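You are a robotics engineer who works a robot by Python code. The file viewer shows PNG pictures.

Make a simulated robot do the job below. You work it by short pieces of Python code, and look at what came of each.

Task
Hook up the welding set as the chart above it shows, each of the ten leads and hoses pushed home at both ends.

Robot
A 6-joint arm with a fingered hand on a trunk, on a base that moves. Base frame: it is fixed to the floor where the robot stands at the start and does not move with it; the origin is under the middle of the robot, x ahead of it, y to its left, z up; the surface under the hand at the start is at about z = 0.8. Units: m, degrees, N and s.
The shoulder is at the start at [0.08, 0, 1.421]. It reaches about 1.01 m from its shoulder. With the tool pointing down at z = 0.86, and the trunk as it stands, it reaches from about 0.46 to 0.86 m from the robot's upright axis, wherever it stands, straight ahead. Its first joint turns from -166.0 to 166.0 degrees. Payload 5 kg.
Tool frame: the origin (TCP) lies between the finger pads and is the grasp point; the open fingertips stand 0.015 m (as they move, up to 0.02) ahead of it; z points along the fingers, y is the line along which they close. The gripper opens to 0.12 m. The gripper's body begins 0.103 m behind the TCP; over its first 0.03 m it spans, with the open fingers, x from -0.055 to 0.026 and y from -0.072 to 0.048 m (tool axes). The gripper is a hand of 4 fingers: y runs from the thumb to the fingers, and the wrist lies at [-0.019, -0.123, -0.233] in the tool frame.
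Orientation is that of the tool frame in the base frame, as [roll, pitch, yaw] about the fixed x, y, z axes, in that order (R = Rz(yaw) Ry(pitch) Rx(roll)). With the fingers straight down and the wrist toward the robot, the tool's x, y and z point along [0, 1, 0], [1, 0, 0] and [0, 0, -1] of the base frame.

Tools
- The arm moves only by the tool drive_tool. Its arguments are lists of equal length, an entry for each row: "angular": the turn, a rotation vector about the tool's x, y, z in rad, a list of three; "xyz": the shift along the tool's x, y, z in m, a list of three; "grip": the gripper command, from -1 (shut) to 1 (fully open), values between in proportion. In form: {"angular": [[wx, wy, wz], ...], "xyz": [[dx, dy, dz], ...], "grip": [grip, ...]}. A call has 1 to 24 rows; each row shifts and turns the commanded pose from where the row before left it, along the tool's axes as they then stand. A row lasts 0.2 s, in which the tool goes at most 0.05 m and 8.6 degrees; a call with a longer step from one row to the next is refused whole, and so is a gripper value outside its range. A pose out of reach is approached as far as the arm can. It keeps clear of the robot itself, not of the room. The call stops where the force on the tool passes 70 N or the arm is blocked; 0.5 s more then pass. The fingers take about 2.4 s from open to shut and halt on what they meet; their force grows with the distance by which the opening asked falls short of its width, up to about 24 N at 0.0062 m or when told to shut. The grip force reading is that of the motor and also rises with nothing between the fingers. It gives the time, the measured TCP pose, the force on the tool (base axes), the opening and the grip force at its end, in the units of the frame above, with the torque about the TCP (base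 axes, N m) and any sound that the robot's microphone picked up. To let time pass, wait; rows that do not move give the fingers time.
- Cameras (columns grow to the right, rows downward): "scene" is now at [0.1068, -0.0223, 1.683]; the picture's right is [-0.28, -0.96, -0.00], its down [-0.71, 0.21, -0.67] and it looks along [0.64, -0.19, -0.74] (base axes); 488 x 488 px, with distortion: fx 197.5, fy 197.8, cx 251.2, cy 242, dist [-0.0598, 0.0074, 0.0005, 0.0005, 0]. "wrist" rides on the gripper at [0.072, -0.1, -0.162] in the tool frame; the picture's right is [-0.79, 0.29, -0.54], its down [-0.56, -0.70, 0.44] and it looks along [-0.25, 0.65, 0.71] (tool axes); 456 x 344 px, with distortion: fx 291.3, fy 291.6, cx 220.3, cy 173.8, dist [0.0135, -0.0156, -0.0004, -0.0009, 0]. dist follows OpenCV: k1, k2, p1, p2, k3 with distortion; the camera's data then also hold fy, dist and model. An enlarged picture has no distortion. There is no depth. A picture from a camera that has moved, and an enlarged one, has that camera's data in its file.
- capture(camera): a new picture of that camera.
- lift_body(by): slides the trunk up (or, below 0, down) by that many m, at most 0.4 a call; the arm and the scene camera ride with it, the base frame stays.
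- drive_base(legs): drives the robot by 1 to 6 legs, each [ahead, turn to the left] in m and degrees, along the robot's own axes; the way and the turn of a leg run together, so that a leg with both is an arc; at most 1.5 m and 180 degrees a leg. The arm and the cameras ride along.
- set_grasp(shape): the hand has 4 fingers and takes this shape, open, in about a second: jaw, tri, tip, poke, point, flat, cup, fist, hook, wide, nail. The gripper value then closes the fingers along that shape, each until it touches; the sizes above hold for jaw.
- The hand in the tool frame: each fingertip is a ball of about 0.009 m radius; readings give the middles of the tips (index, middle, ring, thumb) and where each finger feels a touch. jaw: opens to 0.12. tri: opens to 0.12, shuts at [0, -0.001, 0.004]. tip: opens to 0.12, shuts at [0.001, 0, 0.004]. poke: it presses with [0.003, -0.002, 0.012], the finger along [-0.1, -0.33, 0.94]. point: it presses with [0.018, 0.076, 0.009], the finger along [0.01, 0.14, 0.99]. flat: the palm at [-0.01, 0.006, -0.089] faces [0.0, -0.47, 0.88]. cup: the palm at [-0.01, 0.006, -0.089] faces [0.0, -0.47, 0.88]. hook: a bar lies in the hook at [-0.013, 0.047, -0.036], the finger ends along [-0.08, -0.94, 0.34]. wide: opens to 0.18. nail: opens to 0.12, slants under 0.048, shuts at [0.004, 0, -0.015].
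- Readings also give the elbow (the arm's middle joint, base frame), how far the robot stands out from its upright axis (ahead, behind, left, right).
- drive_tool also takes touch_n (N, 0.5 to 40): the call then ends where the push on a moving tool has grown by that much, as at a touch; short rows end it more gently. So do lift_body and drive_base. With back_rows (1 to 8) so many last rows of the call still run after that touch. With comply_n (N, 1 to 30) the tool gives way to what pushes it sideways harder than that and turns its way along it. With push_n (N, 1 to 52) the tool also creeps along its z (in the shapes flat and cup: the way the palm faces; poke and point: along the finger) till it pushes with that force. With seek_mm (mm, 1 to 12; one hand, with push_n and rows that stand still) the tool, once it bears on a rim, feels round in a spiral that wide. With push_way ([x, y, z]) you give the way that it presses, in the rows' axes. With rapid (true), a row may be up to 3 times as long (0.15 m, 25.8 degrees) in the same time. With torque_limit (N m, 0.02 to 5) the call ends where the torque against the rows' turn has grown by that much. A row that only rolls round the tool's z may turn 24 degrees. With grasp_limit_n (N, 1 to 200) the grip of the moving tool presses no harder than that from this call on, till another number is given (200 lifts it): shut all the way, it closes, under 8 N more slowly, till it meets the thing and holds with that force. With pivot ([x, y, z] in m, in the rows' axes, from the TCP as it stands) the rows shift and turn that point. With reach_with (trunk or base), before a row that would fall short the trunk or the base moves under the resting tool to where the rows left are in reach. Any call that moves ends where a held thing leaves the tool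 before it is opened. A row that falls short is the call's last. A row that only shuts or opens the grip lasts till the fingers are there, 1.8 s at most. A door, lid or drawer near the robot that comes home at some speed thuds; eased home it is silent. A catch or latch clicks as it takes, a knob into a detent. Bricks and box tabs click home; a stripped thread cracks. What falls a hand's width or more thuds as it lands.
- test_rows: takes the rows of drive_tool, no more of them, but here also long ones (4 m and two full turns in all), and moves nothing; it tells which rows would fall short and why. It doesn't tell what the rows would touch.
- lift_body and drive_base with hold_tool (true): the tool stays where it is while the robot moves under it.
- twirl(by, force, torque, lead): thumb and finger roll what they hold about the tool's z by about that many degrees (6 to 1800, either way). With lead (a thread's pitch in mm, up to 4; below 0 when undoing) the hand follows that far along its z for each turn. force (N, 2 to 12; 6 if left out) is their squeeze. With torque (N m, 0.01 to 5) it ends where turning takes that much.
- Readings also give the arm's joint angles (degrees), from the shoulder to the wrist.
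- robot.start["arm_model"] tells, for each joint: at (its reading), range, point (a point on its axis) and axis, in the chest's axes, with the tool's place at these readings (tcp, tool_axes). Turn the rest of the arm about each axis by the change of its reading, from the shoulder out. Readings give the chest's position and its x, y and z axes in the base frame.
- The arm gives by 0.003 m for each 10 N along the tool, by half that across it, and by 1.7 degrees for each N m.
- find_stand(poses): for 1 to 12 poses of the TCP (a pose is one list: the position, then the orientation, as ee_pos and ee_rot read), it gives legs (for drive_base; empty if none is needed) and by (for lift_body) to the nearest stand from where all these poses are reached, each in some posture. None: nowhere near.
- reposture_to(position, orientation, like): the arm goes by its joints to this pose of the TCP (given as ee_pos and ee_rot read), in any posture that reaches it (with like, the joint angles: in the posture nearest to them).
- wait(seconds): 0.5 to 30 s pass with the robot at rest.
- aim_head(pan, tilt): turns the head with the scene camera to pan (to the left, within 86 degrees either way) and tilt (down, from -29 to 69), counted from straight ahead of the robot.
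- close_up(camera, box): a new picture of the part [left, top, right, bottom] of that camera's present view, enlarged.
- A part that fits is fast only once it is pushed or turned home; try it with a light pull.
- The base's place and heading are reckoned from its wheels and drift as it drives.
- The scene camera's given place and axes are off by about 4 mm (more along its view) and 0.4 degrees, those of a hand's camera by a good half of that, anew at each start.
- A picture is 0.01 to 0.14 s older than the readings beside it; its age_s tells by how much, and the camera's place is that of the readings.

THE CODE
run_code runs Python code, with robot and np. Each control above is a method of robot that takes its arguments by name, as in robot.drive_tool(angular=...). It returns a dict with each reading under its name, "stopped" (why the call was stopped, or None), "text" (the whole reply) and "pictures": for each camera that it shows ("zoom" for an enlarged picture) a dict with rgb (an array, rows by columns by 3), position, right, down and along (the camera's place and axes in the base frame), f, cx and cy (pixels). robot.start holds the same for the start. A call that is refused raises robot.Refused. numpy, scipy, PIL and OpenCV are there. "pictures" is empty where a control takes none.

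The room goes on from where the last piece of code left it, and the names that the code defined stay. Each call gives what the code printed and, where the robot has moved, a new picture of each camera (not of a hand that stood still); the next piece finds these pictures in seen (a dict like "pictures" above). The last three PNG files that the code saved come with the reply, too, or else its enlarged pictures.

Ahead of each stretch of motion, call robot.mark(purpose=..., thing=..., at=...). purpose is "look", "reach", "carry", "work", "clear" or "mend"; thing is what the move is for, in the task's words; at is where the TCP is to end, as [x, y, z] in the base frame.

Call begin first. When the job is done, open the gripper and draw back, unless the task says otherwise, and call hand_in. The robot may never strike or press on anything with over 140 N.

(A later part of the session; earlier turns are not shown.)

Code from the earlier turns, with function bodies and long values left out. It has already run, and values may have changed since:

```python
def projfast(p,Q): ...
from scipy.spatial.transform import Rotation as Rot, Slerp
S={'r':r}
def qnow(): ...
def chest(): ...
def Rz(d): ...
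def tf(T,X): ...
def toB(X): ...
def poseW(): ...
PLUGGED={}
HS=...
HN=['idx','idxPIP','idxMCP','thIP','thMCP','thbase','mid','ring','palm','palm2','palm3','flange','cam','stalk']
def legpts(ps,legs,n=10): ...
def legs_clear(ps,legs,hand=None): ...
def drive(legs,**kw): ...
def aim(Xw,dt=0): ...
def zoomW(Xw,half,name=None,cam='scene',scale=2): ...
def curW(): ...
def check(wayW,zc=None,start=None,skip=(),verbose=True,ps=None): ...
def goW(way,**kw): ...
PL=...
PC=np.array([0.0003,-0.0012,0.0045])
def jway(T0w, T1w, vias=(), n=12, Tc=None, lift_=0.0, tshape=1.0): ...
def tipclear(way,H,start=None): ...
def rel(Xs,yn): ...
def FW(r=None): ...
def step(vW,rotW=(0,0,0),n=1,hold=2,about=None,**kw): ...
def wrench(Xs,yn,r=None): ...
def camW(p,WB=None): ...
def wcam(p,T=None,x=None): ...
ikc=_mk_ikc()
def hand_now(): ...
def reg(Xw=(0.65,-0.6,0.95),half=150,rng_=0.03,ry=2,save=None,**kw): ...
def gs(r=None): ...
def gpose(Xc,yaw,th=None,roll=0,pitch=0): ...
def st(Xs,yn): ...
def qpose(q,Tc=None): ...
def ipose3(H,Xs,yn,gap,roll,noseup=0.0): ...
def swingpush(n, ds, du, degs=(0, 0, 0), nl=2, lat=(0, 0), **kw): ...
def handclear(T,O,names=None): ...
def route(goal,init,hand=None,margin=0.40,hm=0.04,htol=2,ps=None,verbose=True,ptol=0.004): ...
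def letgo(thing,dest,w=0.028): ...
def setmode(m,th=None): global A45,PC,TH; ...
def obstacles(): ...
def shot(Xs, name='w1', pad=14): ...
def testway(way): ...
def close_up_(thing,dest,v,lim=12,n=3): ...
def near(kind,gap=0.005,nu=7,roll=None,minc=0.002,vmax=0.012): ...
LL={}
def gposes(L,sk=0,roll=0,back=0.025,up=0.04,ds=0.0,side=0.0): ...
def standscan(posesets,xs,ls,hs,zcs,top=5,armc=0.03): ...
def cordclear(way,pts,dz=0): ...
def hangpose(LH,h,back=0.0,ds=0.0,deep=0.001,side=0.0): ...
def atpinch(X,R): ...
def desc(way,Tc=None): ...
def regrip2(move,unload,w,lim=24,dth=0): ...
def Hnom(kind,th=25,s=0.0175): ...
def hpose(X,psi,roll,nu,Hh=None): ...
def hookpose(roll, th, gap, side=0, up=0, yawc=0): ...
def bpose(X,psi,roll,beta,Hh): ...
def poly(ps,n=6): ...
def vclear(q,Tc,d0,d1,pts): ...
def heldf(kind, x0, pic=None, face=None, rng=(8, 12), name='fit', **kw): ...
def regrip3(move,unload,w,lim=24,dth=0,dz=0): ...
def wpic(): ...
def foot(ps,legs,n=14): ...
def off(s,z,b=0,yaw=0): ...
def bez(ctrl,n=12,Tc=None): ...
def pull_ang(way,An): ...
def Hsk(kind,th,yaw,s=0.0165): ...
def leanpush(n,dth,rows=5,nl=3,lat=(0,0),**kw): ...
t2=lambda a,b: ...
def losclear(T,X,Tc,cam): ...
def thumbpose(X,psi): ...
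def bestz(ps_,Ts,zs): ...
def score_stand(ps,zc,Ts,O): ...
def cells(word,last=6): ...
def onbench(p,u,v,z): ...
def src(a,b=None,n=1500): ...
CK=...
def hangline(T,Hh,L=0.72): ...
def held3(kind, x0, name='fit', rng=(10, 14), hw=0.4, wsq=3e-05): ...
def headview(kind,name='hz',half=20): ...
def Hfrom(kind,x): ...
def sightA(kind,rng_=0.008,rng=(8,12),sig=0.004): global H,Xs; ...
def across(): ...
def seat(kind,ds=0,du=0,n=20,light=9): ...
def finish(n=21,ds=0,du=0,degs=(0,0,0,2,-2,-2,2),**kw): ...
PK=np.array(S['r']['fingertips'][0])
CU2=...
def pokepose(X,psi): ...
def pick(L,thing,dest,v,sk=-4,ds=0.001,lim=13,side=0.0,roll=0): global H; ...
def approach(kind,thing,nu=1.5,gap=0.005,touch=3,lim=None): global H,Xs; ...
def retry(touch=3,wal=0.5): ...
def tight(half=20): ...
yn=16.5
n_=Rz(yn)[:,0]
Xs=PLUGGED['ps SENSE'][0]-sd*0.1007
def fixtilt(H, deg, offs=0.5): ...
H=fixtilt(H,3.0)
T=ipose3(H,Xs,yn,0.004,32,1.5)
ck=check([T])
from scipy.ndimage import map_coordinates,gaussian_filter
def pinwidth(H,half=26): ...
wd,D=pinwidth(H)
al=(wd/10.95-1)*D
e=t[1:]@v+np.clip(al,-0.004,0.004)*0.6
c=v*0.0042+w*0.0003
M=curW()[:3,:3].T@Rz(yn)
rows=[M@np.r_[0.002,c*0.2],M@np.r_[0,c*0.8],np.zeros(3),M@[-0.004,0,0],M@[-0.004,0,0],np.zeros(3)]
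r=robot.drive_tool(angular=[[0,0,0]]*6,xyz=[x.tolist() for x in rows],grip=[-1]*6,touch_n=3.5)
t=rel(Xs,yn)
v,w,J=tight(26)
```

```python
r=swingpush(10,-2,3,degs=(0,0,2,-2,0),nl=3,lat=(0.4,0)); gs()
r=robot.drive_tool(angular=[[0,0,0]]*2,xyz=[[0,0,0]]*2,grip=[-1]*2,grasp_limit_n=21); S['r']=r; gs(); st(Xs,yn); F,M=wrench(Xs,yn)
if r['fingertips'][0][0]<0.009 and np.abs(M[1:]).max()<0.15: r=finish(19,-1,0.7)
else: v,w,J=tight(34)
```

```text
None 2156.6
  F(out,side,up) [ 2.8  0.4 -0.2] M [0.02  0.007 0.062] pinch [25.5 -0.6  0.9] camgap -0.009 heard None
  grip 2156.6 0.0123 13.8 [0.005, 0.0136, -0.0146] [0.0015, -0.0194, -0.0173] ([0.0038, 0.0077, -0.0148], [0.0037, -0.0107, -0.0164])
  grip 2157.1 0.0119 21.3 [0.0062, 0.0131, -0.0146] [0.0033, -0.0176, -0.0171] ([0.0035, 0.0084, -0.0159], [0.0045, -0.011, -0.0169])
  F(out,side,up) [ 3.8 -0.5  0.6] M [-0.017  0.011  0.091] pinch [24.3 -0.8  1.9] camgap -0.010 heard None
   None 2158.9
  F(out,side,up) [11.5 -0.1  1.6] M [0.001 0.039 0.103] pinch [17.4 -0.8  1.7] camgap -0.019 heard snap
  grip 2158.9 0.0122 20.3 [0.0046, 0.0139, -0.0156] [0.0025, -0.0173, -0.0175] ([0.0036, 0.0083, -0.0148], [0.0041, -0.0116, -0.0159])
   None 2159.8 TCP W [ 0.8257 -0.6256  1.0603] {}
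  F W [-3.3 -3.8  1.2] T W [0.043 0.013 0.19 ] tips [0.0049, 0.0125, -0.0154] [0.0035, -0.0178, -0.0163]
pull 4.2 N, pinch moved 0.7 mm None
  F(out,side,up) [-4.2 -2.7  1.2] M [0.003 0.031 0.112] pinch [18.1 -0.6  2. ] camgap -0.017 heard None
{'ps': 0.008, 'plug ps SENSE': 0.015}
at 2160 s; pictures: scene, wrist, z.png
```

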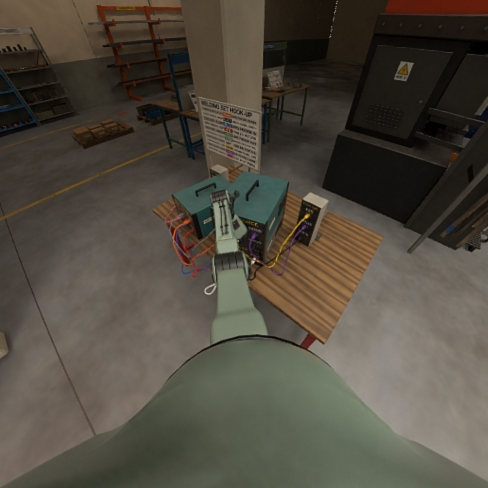

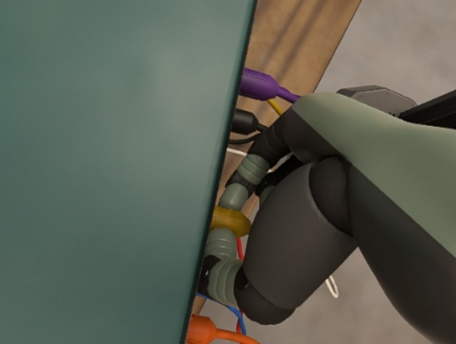

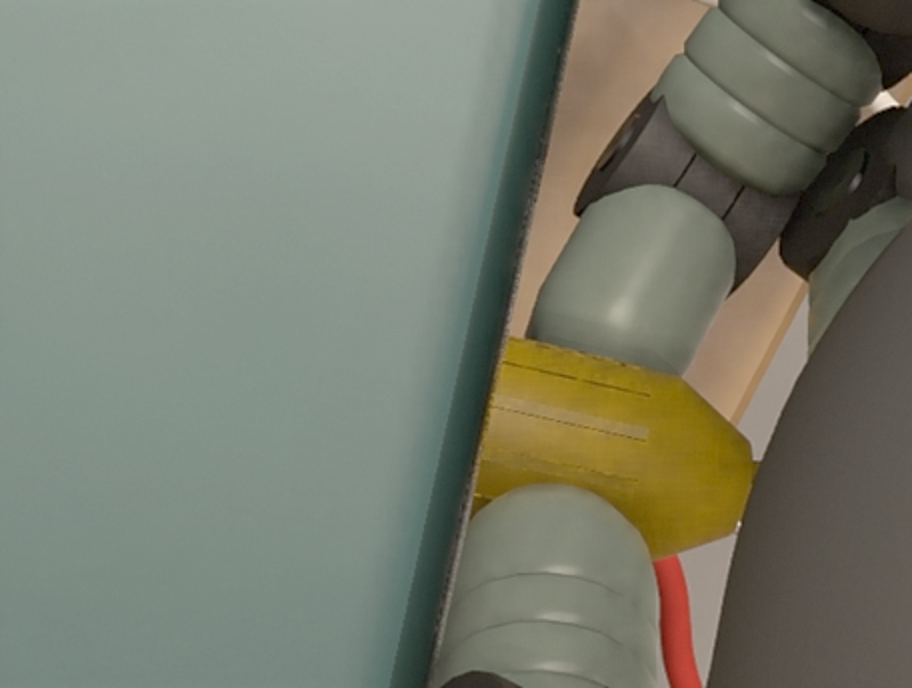

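```python
PLUGGED['ps FUME']=(Xs.copy(),yn); step(-n_*0.003,n=1,hold=0)
QW=np.array([0,8,120,-14,-98,118.]); T_=curW(); T1=T_.copy(); T1[:3,3]+=-T_[:3,2]*0.03+n_*0.008+[0,0,0.005]
q1_=ikc(np.linalg.inv(S['WB']@chest())@T1); wq=bez([q1_,[-13,34,88,-14,-102,135],QW],8); ck=check(wq,start=T1); print([T[:3,3].round(2).tolist() for T in wq]); ok=testway([T1]+wq)
letgo('yellow plug at power source FUME',qpose(QW)[:3,3],w=0.029); gs()
r=goW([T1]+(wq if ok and ck[0]>2 and ck[1]>0.012 else []),vmax=0.035,quiet=True); print(r['stopped'],qnow().round(0)); FW(r)
z=zoomW((0.78,-0.55,0.98),55,'a3',scale=2)
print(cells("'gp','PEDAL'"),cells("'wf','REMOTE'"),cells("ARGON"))
```

```text
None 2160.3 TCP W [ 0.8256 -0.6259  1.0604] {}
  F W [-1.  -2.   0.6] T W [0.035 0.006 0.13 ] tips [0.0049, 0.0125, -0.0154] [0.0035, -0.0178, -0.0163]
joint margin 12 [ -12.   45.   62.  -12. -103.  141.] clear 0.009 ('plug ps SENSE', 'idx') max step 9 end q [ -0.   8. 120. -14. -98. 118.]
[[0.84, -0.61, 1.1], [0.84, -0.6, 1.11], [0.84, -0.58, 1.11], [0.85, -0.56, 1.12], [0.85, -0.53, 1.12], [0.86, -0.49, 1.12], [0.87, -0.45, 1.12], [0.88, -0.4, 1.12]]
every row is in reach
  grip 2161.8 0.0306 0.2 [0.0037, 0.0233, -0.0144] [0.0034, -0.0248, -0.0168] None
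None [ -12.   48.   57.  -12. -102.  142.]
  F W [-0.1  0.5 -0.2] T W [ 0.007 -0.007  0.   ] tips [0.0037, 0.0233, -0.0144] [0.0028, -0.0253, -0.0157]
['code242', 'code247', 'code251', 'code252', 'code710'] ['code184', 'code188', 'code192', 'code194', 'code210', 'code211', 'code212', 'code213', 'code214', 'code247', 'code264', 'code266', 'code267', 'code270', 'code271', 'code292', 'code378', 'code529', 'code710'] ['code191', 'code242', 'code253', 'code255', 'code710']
at 2163 s; pictures: scene, wrist, a3.png
```

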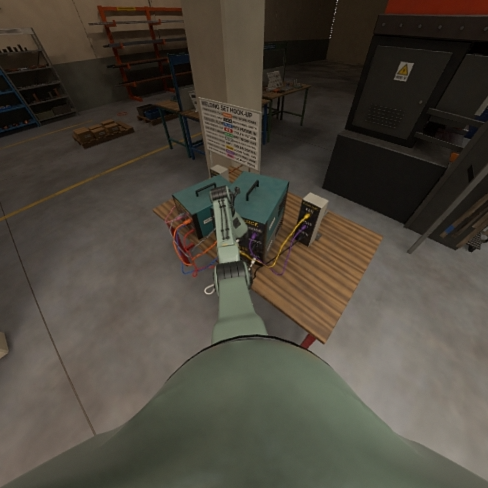

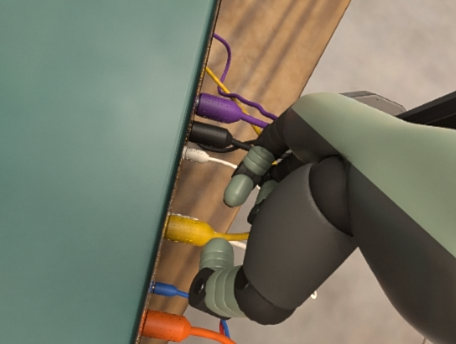

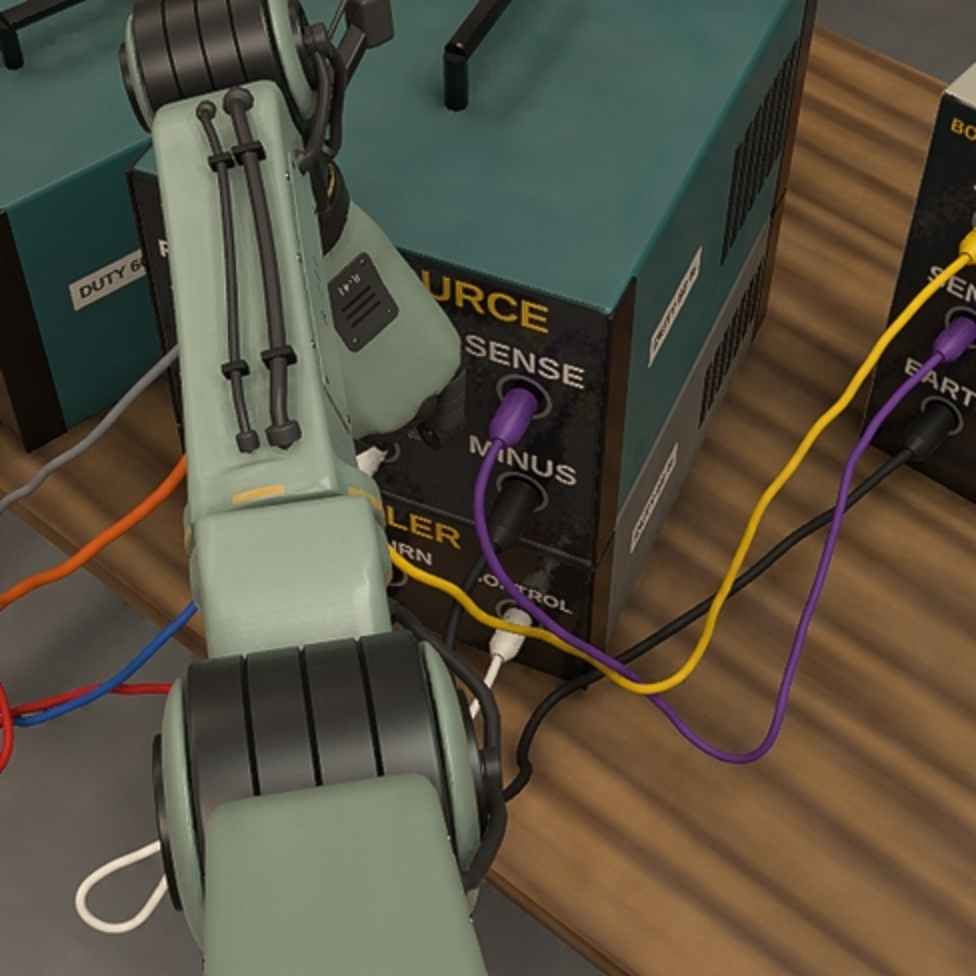

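```python
import time,inspect
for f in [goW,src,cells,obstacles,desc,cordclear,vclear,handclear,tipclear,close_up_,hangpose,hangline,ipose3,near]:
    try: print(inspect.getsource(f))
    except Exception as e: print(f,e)
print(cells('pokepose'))
print(obstacles())
```

```text
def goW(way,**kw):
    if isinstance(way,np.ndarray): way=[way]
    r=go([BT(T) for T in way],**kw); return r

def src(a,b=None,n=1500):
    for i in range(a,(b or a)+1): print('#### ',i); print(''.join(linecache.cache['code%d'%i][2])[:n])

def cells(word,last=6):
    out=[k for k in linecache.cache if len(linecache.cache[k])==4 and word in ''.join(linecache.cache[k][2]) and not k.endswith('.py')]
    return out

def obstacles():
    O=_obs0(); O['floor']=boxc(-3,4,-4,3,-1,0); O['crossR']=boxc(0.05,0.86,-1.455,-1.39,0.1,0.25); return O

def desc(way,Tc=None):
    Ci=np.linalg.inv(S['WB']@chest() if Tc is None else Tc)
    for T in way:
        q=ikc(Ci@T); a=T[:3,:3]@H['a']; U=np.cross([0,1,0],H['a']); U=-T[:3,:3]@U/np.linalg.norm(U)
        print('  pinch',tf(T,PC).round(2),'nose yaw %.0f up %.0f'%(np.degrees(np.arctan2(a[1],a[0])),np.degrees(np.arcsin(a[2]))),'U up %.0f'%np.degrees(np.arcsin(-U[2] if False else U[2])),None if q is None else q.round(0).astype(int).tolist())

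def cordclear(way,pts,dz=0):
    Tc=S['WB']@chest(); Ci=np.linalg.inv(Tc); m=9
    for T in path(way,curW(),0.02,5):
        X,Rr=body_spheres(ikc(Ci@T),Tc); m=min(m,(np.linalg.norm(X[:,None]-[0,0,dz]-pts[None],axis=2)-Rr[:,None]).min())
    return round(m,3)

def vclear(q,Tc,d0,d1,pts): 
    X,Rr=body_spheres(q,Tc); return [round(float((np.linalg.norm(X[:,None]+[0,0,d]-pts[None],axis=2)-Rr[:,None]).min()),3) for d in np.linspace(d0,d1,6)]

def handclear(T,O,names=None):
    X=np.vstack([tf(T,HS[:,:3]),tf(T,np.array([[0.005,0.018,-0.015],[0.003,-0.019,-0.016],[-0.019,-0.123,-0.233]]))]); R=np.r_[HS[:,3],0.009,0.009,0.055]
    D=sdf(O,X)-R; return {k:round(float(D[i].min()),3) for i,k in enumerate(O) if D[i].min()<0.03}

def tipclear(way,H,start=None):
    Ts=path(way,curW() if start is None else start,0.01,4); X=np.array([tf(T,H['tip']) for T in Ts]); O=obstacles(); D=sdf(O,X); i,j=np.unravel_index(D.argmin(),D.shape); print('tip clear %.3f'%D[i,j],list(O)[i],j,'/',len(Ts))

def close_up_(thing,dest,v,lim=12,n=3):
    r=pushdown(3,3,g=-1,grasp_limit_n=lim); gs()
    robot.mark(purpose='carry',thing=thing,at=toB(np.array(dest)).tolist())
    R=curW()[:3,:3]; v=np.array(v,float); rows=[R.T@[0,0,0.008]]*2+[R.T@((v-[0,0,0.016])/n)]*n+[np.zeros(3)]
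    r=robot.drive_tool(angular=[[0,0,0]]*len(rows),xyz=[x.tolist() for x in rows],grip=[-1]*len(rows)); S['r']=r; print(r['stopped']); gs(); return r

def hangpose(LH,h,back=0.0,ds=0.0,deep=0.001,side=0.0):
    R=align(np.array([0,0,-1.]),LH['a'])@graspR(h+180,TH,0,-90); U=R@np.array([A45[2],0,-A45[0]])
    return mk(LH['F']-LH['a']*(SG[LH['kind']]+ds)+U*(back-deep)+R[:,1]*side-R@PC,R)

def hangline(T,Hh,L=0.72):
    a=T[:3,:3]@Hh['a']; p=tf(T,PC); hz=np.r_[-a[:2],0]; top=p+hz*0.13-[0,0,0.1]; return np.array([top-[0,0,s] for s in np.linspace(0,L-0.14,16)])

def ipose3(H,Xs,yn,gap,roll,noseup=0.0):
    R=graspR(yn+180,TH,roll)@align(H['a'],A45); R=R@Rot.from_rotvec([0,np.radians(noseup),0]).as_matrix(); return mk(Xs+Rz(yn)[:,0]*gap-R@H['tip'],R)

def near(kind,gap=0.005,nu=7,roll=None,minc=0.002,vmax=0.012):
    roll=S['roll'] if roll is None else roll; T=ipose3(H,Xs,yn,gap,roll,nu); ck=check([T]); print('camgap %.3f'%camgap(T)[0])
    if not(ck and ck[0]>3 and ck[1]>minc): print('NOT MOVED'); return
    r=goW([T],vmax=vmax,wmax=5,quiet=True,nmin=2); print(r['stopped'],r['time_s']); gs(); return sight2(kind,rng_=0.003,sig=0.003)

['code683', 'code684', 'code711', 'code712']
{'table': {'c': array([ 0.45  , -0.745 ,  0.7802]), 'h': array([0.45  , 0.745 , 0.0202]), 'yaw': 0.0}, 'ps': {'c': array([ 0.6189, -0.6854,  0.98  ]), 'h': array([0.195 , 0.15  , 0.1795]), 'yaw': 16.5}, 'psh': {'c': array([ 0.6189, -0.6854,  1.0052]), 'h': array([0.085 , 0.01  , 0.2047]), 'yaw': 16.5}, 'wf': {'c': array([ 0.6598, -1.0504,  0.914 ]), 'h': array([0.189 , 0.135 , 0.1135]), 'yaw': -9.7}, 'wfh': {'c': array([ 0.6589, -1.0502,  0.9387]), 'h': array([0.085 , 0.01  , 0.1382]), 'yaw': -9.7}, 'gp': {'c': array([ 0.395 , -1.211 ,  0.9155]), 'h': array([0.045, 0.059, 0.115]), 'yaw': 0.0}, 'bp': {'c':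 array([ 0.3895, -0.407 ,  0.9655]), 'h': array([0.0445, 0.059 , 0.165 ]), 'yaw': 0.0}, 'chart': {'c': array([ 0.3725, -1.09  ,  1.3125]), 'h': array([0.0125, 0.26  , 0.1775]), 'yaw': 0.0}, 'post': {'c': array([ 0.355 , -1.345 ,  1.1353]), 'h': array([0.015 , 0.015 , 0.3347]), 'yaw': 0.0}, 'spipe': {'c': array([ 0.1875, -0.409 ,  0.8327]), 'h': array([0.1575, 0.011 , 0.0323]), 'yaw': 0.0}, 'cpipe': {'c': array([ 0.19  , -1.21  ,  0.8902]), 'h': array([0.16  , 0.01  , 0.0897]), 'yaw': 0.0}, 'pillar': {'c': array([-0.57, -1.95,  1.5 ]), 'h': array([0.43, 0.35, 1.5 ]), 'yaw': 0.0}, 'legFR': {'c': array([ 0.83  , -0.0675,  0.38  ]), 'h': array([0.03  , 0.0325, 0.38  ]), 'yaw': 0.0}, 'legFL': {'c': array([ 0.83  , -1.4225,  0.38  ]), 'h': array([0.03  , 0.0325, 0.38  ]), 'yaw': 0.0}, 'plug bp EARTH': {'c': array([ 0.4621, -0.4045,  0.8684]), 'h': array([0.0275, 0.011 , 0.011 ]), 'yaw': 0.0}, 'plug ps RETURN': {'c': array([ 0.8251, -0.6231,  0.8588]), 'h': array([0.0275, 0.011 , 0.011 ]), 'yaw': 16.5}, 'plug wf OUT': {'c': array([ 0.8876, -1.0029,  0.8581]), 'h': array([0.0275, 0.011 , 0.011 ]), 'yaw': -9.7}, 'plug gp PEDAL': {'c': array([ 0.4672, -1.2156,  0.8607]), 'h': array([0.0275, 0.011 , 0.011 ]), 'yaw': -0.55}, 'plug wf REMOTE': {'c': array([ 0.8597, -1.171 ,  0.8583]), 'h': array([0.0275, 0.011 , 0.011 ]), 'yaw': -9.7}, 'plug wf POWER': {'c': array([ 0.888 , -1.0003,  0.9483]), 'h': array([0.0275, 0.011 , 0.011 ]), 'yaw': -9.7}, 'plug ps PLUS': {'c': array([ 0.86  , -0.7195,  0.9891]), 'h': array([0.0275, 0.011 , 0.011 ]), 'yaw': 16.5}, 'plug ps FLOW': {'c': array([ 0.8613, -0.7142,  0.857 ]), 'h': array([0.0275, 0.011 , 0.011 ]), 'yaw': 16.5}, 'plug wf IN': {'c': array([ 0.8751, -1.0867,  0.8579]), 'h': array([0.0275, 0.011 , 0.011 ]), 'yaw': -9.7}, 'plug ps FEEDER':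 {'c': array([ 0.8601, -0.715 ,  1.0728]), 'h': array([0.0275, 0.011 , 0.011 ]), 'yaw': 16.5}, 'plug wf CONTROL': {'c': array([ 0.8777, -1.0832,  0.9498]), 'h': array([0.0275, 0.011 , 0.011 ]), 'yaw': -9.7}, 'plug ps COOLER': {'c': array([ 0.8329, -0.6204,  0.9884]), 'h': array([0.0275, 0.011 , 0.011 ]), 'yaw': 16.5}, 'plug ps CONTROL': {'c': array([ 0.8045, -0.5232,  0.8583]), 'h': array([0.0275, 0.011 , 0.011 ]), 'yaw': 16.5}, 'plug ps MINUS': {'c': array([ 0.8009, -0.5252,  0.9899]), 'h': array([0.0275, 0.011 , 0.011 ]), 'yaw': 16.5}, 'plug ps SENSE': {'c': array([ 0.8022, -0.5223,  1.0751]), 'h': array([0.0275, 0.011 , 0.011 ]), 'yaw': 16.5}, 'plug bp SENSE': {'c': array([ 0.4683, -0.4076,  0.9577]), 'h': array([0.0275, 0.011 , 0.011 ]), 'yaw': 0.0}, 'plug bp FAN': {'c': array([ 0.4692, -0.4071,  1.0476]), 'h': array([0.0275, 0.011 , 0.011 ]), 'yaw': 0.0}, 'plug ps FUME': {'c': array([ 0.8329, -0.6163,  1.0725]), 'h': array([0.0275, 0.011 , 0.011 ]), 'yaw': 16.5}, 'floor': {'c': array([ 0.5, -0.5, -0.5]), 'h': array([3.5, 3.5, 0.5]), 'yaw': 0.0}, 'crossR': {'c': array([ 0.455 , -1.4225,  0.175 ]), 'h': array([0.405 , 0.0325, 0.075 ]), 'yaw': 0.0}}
at 2163 s; pictures: none, as the robot has not moved
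```

```python
print(PK,HN); print(HS.round(3))
setmode('nail',20)
g1=LL['gr1']; a_=g1['a']; lf=Rz(g1['yaw'])[:,1]; Fm=(LL['gr1']['F']+LL['gr2']['F'])/2
Lg1=dict(F=g1['F']+lf*0.045-a_*0.003,a=Rz(22)[:,0],yaw=22.,kind='hose')
G,Tp=gposes(Lg1,-3,ds=0.003)
PS_=[pokepose(np.r_[(Fm-a_*0.06)[:2],0.85],15),pokepose(np.r_[(Fm-a_*0.06)[:2],0.8115],15),pokepose(np.r_[(Fm-a_*0.04+lf*0.055)[:2],0.8115],20),Tp,G,gpose((0.22,-0.95,0.92),15)]
O=obstacles()
for T in PS_: print(handclear(T,{k:O[k] for k in ('wf','gp','chart','cpipe','ps','post')}),tf(T,np.array([[0.072,-0.1,-0.162],[-0.019,-0.123,-0.233]])).round(2).tolist())
standscan(PS_,(-0.26,-0.33),(-0.43,-0.5,-0.6,-0.7),(-75,-60,-45,-30),(1.3,1.38,1.46,1.545),top=14)
```

```text
[0.0042 0.0038 0.0054] ['idx', 'idxPIP', 'idxMCP', 'thIP', 'thMCP', 'thbase', 'mid', 'ring', 'palm', 'palm2', 'palm3', 'flange', 'cam', 'stalk']
[[ 0.003  0.043 -0.02   0.011]
 [ 0.006  0.055 -0.045  0.012]
 [ 0.012  0.035 -0.085  0.017]
 [ 0.002 -0.039 -0.03   0.012]
 [ 0.005 -0.047 -0.07   0.018]
 [ 0.005 -0.04  -0.11   0.024]
 [-0.014  0.03  -0.04   0.012]
 [-0.036  0.028 -0.05   0.012]
 [-0.015  0.01  -0.1    0.04 ]
 [-0.04   0.02  -0.09   0.02 ]
 [-0.015 -0.03  -0.125  0.042]
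 [-0.019 -0.08  -0.177  0.047]
 [ 0.074 -0.105 -0.167  0.019]
 [ 0.03  -0.09  -0.17   0.015]]
{'gp': 0.024} [[0.35, -0.96, 1.03], [0.24, -0.96, 1.08]]
{'gp': 0.024} [[0.35, -0.96, 0.99], [0.24, -0.96, 1.04]]
{} [[0.34, -0.9, 0.99], [0.24, -0.91, 1.04]]
{} [[0.32, -0.9, 1.01], [0.21, -0.92, 1.05]]
{} [[0.34, -0.89, 0.97], [0.23, -0.91, 1.01]]
{} [[0.21, -0.85, 1.08], [0.1, -0.86, 1.12]]
m 33 [ -0.26  -0.7  -60.     1.54] armclear 0.06 [[-37, 22, 50, -32, -44, 74], [-43, 20, 47, -35, -35, 84]]
m 33 [ -0.26  -0.7  -45.     1.54] armclear 0.06 [[-20, 20, 54, -31, -44, 71], [-26, 18, 51, -32, -35, 80]]
m 32 [ -0.33  -0.7  -75.     1.46] armclear 0.06 [[-56, 32, 48, -31, -53, 73], [-62, 30, 46, -31, -44, 81]]
m 32 [ -0.26  -0.7  -30.     1.54] armclear 0.06 [[-3, 19, 55, -29, -44, 68], [-9, 16, 53, -30, -34, 76]]
m 31 [ -0.33  -0.7  -60.     1.46] armclear 0.06 [[-40, 29, 53, -29, -55, 70], [-45, 26, 52, -29, -46, 77]]
m 29 [ -0.33  -0.6  -75.     1.38] armclear 0.06 [[-48, 37, 52, -23, -58, 58], [-52, 32, 56, -20, -51, 62]]
m 29 [ -0.33  -0.7  -45.     1.46] armclear 0.06 [[-23, 27, 57, -28, -55, 68], [-28, 24, 56, -27, -46, 74]]
m 29 [ -0.26  -0.6  -75.     1.46] armclear 0.06 [[-44, 28, 56, -23, -51, 58], [-49, 23, 57, -20, -43, 62]]
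m 29 [ -0.26  -0.43 -75.     1.3 ] armclear 0.06 [[-32, 46, 51, -12, -59, 38], [-35, 37, 61, -5, -57, 39]]
m 28 [ -0.26  -0.43 -30.     1.3 ] armclear 0.06 [[19, 44, 53, -8, -60, 32], [16, 35, 64, -1, -58, 32]]
m 28 [ -0.26  -0.5  -75.     1.38] armclear 0.06 [[-36, 37, 54, -16, -55, 45], [-40, 30, 60, -10, -50, 47]]
m 28 [ -0.33  -0.5  -75.     1.3 ] armclear 0.06 [[-40, 48, 46, -18, -59, 48], [-44, 40, 55, -12, -56, 50]]
m 28 [ -0.26  -0.43 -60.     1.3 ] armclear 0.06 [[-15, 44, 54, -10, -60, 36], [-18, 35, 64, -4, -58, 37]]
m 28 [ -0.26  -0.43 -45.     1.3 ] armclear 0.06 [[2, 43, 55, -9, -60, 34], [-1, 35, 65, -2, -58, 34]]
at 2163 s; pictures: none, as the robot has not moved
```

```python
QW=np.array([0,8,120,-14,-98,118.]); print(qnow().round(0),tf(curW(),PC),tf(qpose(QW),PC))
n_=Rz(16.5)[:,0]
T1=curW().copy(); T1[:3,3]+=n_*0.035+[0,0,0.045]
way=[T1]+jway(T1,qpose(QW),[T1[:3,3]+n_*0.08+[0,0,0.1]],n=9); ck=check(way); ok=testway(way)
Ci=np.linalg.inv(S['WB']@chest()); print([ikc(Ci@T).round(0).astype(int).tolist() for T in way])
print('cords',cordclear(way,CU2),cordclear(way,CK))
if ck and ck[0]>3 and ck[1]>0.012 and ok:
    robot.mark(purpose='clear',thing='yellow lead',at=toB(way[-1][:3,3]).tolist())
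    r=goW(way,quiet=True); print(r['stopped'],qnow().round(0)); z=zoomW((0.85,-0.62,0.95),70,'a1')
```

```text
[ -12.   48.   57.  -12. -102.  142.] [ 0.8389 -0.6028  1.1048] [ 0.8821 -0.3898  1.1321]
joint margin -4 [ -15.   35.   95.  -16. -119.  135.] clear 0.017 ('plug ps SENSE', 'idxPIP') max step 7 end q [ -0.   8. 120. -14. -98. 118.]
would fall short: row 2, 3, 4, 5, 6, 7 (row 2: joint 5 at its end (1 is at the shoulder); short by 0.01 m and 1.0 degrees; another posture of the arm reaches the last pose; with reach_with the robot looks for a place from which the rows are in reach)
[[-13, 44, 71, -13, -113, 141], [-14, 41, 80, -14, -116, 139], [-15, 38, 87, -15, -118, 138], [-15, 35, 94, -16, -119, 135], [-14, 32, 101, -16, -119, 133], [-13, 28, 106, -17, -118, 131], [-11, 24, 111, -17, -115, 128], [-9, 19, 116, -17, -111, 125], [-5, 13, 119, -16, -106, 122], [0, 8, 120, -14, -98, 118]]
cords 0.035 0.104
at 2163 s; pictures: scene, wrist
```

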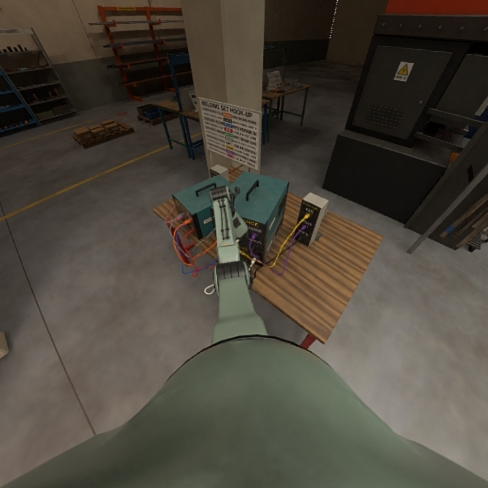

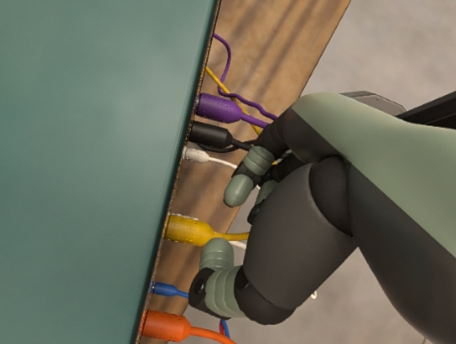

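```python
q0=qnow(); best=None
for c in ([-12,36,66,-12,-102,142],[-12,32,70,-12,-104,140],[-14,34,72,-12,-104,140],[-12,28,80,-12,-104,138],[-15,30,72,-12,-105,140]):
    way=bez([q0,c,QW],n=10); ck=check(way); print(c,[tf(T,PC).round(3).tolist() for T in way[:4]],cordclear(way,CU2))
    if ck and ck[0]>3 and (best is None or ck[1]>best[0]+0.001): best=(ck[1],way)
way=best[1]
if best[0]>0.012 and testway(way):
    robot.mark(purpose='clear',thing='yellow lead',at=toB(way[-1][:3,3]).tolist())
    r=goW(way,quiet=True); print(r['stopped'],qnow().round(0)); z=zoomW((0.85,-0.62,0.95),70,'a1')
```

```text
joint margin 13 [ -12.   46.   58.  -12. -102.  142.] clear 0.004 ('plug ps SENSE', 'idxPIP') max step 6 end q [ -0.   8. 120. -14. -98. 118.]
[-12, 36, 66, -12, -102, 142] [[0.845, -0.594, 1.089], [0.849, -0.583, 1.077], [0.852, -0.57, 1.067], [0.854, -0.555, 1.061]] 0.002
joint margin 12 [ -11.   41.   64.  -12. -103.  140.] clear 0.005 ('plug ps SENSE', 'idxPIP') max step 6 end q [ -0.   8. 120. -14. -98. 118.]
[-12, 32, 70, -12, -104, 140] [[0.848, -0.59, 1.085], [0.855, -0.576, 1.07], [0.86, -0.561, 1.058], [0.864, -0.544, 1.051]] 0.007
joint margin 12 [ -12.   42.   63.  -12. -103.  140.] clear 0.007 ('plug ps SENSE', 'idxPIP') max step 6 end q [ -0.   8. 120. -14. -98. 118.]
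[-14, 34, 72, -12, -104, 140] [[0.849, -0.596, 1.092], [0.856, -0.587, 1.082], [0.861, -0.575, 1.074], [0.865, -0.56, 1.069]] 0.014
joint margin 12 [ -11.   38.   69.  -12. -103.  139.] clear 0.005 ('plug ps SENSE', 'idxPIP') max step 6 end q [ -0.   8. 120. -14. -98. 118.]
[-12, 28, 80, -12, -104, 138] [[0.848, -0.591, 1.088], [0.856, -0.577, 1.076], [0.862, -0.561, 1.067], [0.866, -0.543, 1.063]] 0.012
joint margin 12 [ -12.   37.   68.  -12. -103.  139.] clear 0.007 ('plug ps SENSE', 'idxPIP') max step 6 end q [ -0.   8. 120. -14. -98. 118.]
[-15, 30, 72, -12, -105, 140] [[0.854, -0.593, 1.083], [0.867, -0.581, 1.066], [0.875, -0.566, 1.054], [0.88, -0.55, 1.047]] 0.017
at 2163 s; pictures: none, as the robot has not moved
```

```python
best=None
for c in ([-13,28,58,-12,-102,142],[-14,24,62,-12,-104,140],[-15,22,66,-12,-104,140],[-15,18,72,-12,-104,138]):
    way=bez([q0,c,QW],n=10); ck=check(way); print(c,[tf(T,PC).round(3).tolist() for T in way[:8:2]],cordclear(way,CU2))
    if ck and ck[0]>3 and (best is None or ck[1]>best[0]+0.003): best=(ck[1],way)
way=best[1]
if best[0]>0.012 and testway(way):
    robot.mark(purpose='clear',thing='yellow lead',at=toB(way[-1][:3,3]).tolist())
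    r=goW(way,quiet=True); print(r['stopped'],qnow().round(0)); z=zoomW((0.85,-0.62,0.95),70,'a1')
```

```text
joint margin 12 [ -12.   47.   57.  -12. -103.  142.] clear -0.001 ('plug ps FUME', 'thIP') max step 7 end q [ -0.   8. 120. -14. -98. 118.]
[-13, 28, 58, -12, -102, 142] [[0.857, -0.582, 1.062], [0.882, -0.541, 1.007], [0.891, -0.504, 0.988], [0.887, -0.467, 1.01]] 0.011
joint margin 12 [ -12.   40.   60.  -12. -103.  140.] clear 0.000 ('plug ps FUME', 'thIP') max step 7 end q [ -0.   8. 120. -14. -98. 118.]
[-14, 24, 62, -12, -104, 140] [[0.862, -0.58, 1.058], [0.894, -0.535, 0.998], [0.906, -0.495, 0.979], [0.901, -0.46, 1.003]] 0.018
joint margin 12 [ -12.   39.   61.  -12. -103.  140.] clear 0.001 ('plug ps FUME', 'thIP') max step 7 end q [ -0.   8. 120. -14. -98. 118.]
[-15, 22, 66, -12, -104, 140] [[0.864, -0.581, 1.059], [0.899, -0.537, 1.0], [0.912, -0.497, 0.982], [0.905, -0.461, 1.007]] 0.022
joint margin 12 [ -12.   39.   63.  -12. -103.  140.] clear 0.003 ('plug ps FUME', 'thIP') max step 6 end q [ -0.   8. 120. -14. -98. 118.]
[-15, 18, 72, -12, -104, 138] [[0.865, -0.58, 1.057], [0.903, -0.532, 0.998], [0.918, -0.491, 0.982], [0.912, -0.455, 1.008]] 0.021
at 2163 s; pictures: none, as the robot has not moved
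```

```python
best=None
for c in ([-12,44,74,-12,-104,142],[-13,44,84,-12,-106,140],[-14,42,92,-12,-106,138],[-14,48,90,-12,-106,138]):
    way=bez([q0,c,QW],n=10); ck=check(way); print(c,[tf(T,PC).round(3).tolist() for T in way[:8:2]],cordclear(way,CU2))
    if ck and ck[0]>3 and (best is None or ck[1]>best[0]+0.003): best=(ck[1],way)
way=best[1]
if best[0]>0.012 and testway(way):
    robot.mark(purpose='clear',thing='yellow lead',at=toB(way[-1][:3,3]).tolist())
    r=goW(way,quiet=True); print(r['stopped'],qnow().round(0)); z=zoomW((0.85,-0.62,0.95),70,'a1')
```

```text
joint margin 12 [ -11.   43.   68.  -12. -103.  140.] clear 0.011 ('plug ps SENSE', 'idx') max step 8 end q [ -0.   8. 120. -14. -98. 118.]
[-12, 44, 74, -12, -104, 142] [[0.836, -0.605, 1.117], [0.832, -0.595, 1.131], [0.83, -0.564, 1.134], [0.838, -0.511, 1.13]] 0.024
joint margin 11 [ -11.   41.   77.  -12. -104.  138.] clear 0.017 ('plug ps SENSE', 'idxPIP') max step 8 end q [ -0.   8. 120. -14. -98. 118.]
[-13, 44, 84, -12, -106, 140] [[0.835, -0.61, 1.129], [0.832, -0.603, 1.16], [0.833, -0.571, 1.168], [0.841, -0.515, 1.16]] 0.033
joint margin 11 [ -12.   42.   75.  -12. -104.  139.] clear 0.017 ('plug ps SENSE', 'idxPIP') max step 8 end q [ -0.   8. 120. -14. -98. 118.]
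[-14, 42, 92, -12, -106, 138] [[0.836, -0.612, 1.134], [0.836, -0.608, 1.173], [0.839, -0.574, 1.186], [0.847, -0.516, 1.175]] 0.034
joint margin 11 [ -11.   44.   78.  -12. -104.  138.] clear 0.017 ('plug ps SENSE', 'idxPIP') max step 7 end q [ -0.   8. 120. -14. -98. 118.]
[-14, 48, 90, -12, -106, 138] [[0.832, -0.618, 1.145], [0.827, -0.619, 1.199], [0.828, -0.587, 1.215], [0.837, -0.527, 1.198]] 0.033
every row is in reach
None [  0.   8. 120. -14. -98. 118.]
at 2165 s; pictures: scene, wrist, a1.png
```

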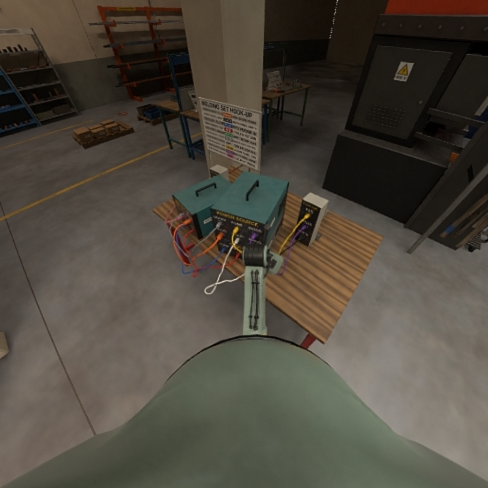

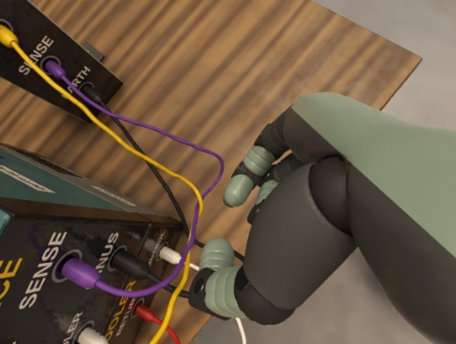

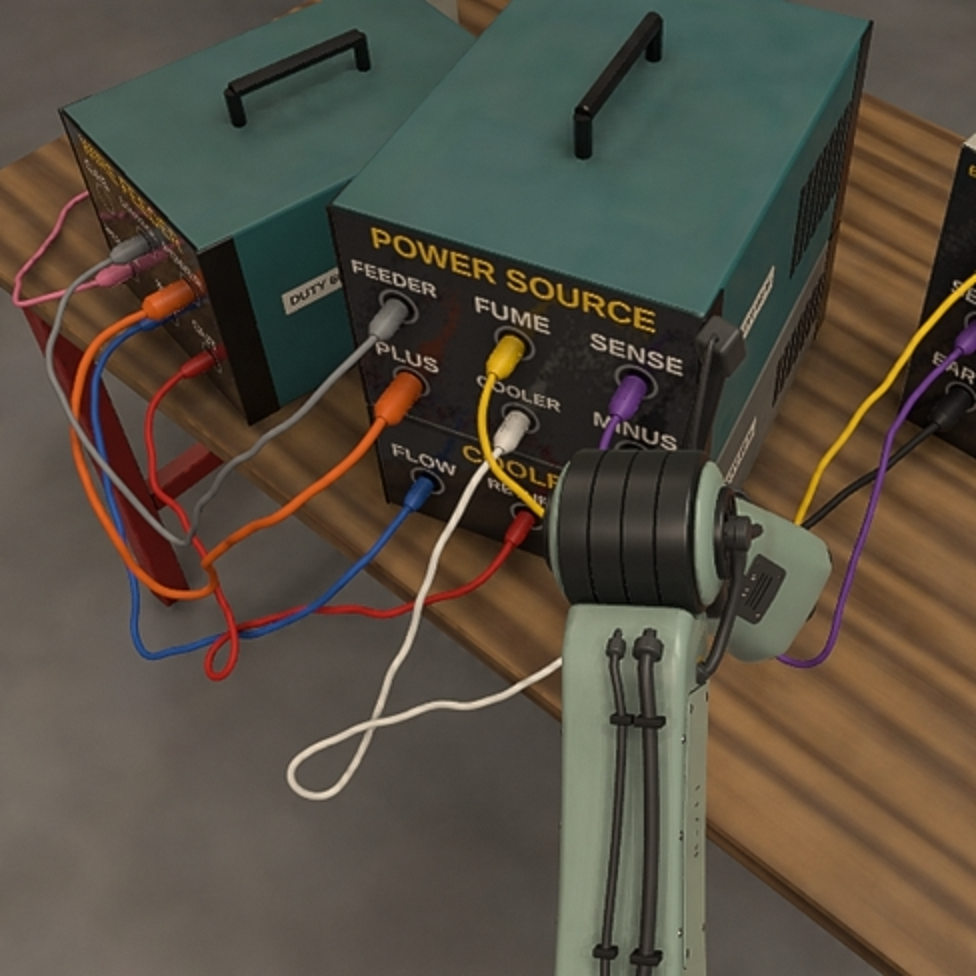

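```python
ps=poseW(); print(ps)
Lg=[[0,round(-(ps[2]+270),1)],[0.04,0],[0.83,90],[0.41,0]]; print(legpts(ps,Lg,1)[-1],legs_clear(ps,Lg,hand_now()))
fc,hc=legs_clear(ps,Lg,hand_now())
if fc>0.37 and hc>0.04:
    robot.mark(purpose='reach',thing='green hose',at=toB(np.array([0.33,-1.06,0.85])).tolist())
    drive(Lg); aim((0.6,-0.6,0.95)); x=reg((0.55,-0.55,0.95),half=110,rng_=0.08,ry=4,save='reg')
```

```text
[   1.3912   -0.0292 -140.6005]
[   0.4528    0.5392 -180.0005] (np.float64(0.4911727673366388), np.float64(0.16976168598541178))
stopped: None | time_s: 2179.3 | ee_pos: [1.2243, 1.546, 1.1208] | force: [0.1, 0.9, -0.4] | robot x, y, heading: [1.6453, 1.0812, 135.4]
  W [  0.4482   0.5405 179.3995]
register [-0.0203 -0.0053  0.3528] score 0.616
  at [  0.4275   0.5353 179.7523]
at 2181 s; pictures: scene, wrist, reg.png
```

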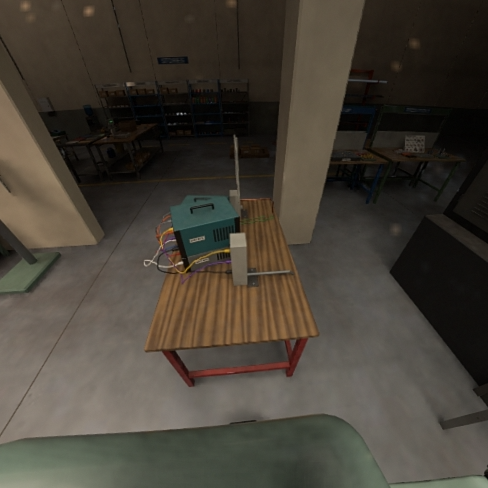

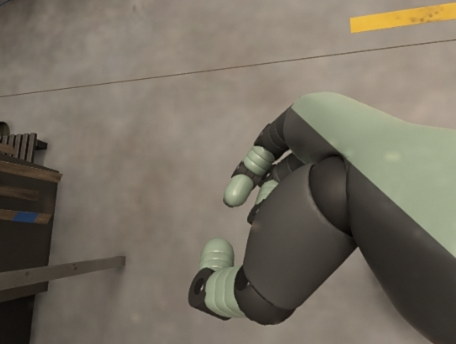

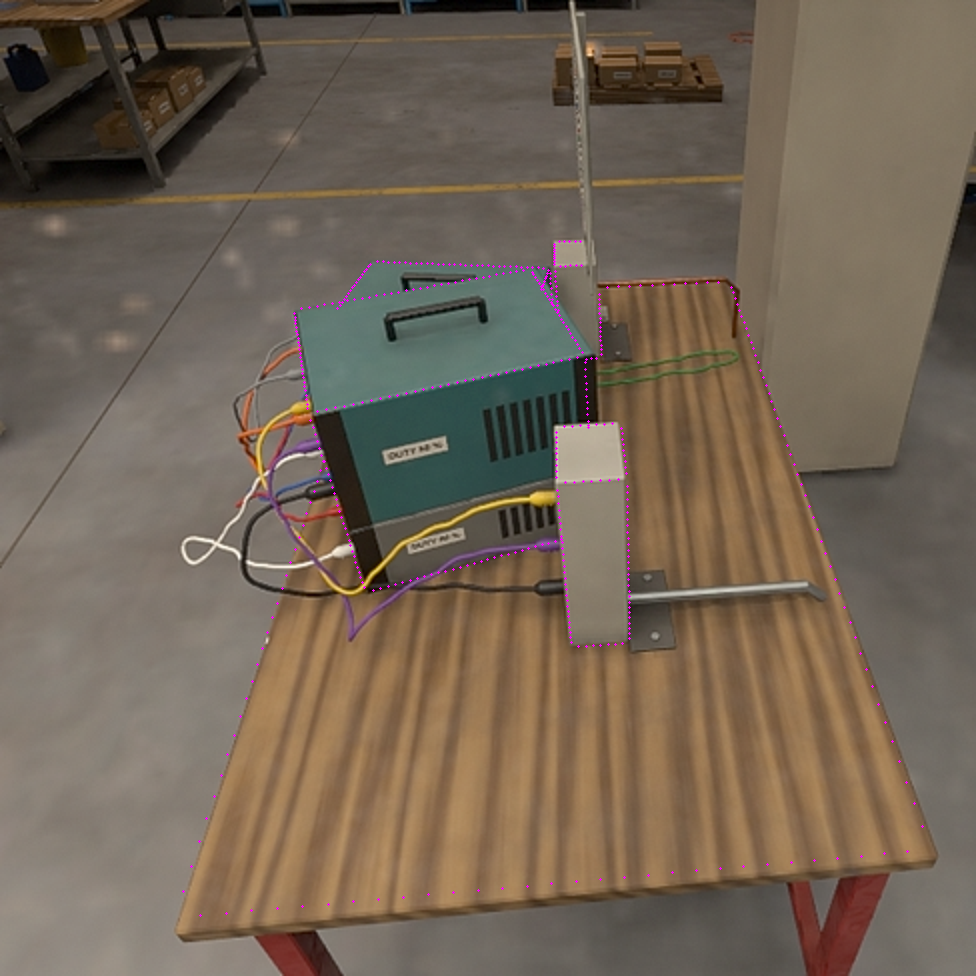

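```python
Lg=route((-0.285,-0.70,-45),[[0.38,2.4],[0.81,90],[0.42,0],[0.33,45]],hand=hand_now()); fc,hc=legs_clear(poseW(),Lg,hand_now())
if fc>0.32 and hc>0.035:
    drive(Lg); aim((0.35,-1.0,0.85)); x=reg((0.5,-0.9,0.95),half=110,rng_=0.08,ry=4,save='reg'); z=zoomW((0.27,-1.07,0.81),50,'a1')
```

```text
[[0.1, 13.2], [1.083, 64.6], [0.061, 1.5], [0.468, 54.0]] end [ -0.282  -0.698 313.052] floor/hand clear [0.28  0.113]
at 2181 s; pictures: none, as the robot has not moved
```

```python
ps=poseW()
from scipy.optimize import fsolve
def mkL(x): return [[round(float(x[0]),3),round(180-ps[2],1)],[0.78,90],[round(float(x[1]),3),0],[0.40,45]]
x=fsolve(lambda x:legpts(ps,[[x[0],180-ps[2]],[0.78,90],[x[1],0],[0.40,45]],1)[-1][:2]-[-0.285,-0.70],[0.38,0.4]); Lg=mkL(x)
print(Lg,legpts(ps,Lg,1).round(3),legs_clear(ps,Lg[:3],hand_now()),legs_clear(ps,Lg,hand_now()))
fc,hc=legs_clear(ps,Lg[:3],hand_now())
if fc>0.39 and legs_clear(ps,Lg,hand_now())[1]>0.035:
    drive(Lg); aim((0.35,-1.0,0.85)); x=reg((0.5,-0.9,0.95),half=110,rng_=0.08,ry=4,save='reg'); z=zoomW((0.27,-1.07,0.81),50,'a1')
```

```text
[[0.365, np.float64(0.2)], [0.78, 90], [0.379, 0], [0.4, 45]] [[  0.062   0.536 179.952]
 [ -0.435   0.04  269.952]
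 [ -0.435  -0.339 269.952]
 [ -0.286  -0.699 314.952]] (np.float64(0.43455819621856834), np.float64(0.46902334933575546)) (np.float64(0.2859516963431749), np.float64(0.11509249037879535))
stopped: None | time_s: 2193.3 | ee_pos: [0.2334, 0.0851, 1.1218] | force: [-0.2, 0.4, -0.6] | robot x, y, heading: [0.2727, 0.7143, -89.6]
  W [ -0.2976  -0.6865 -45.2477]
register [-0.0092  0.0033 -0.5599] score 0.592
  at [ -0.3063  -0.6824 -45.8076]
at 2195 s; pictures: scene, wrist, reg.png, a1.png
```

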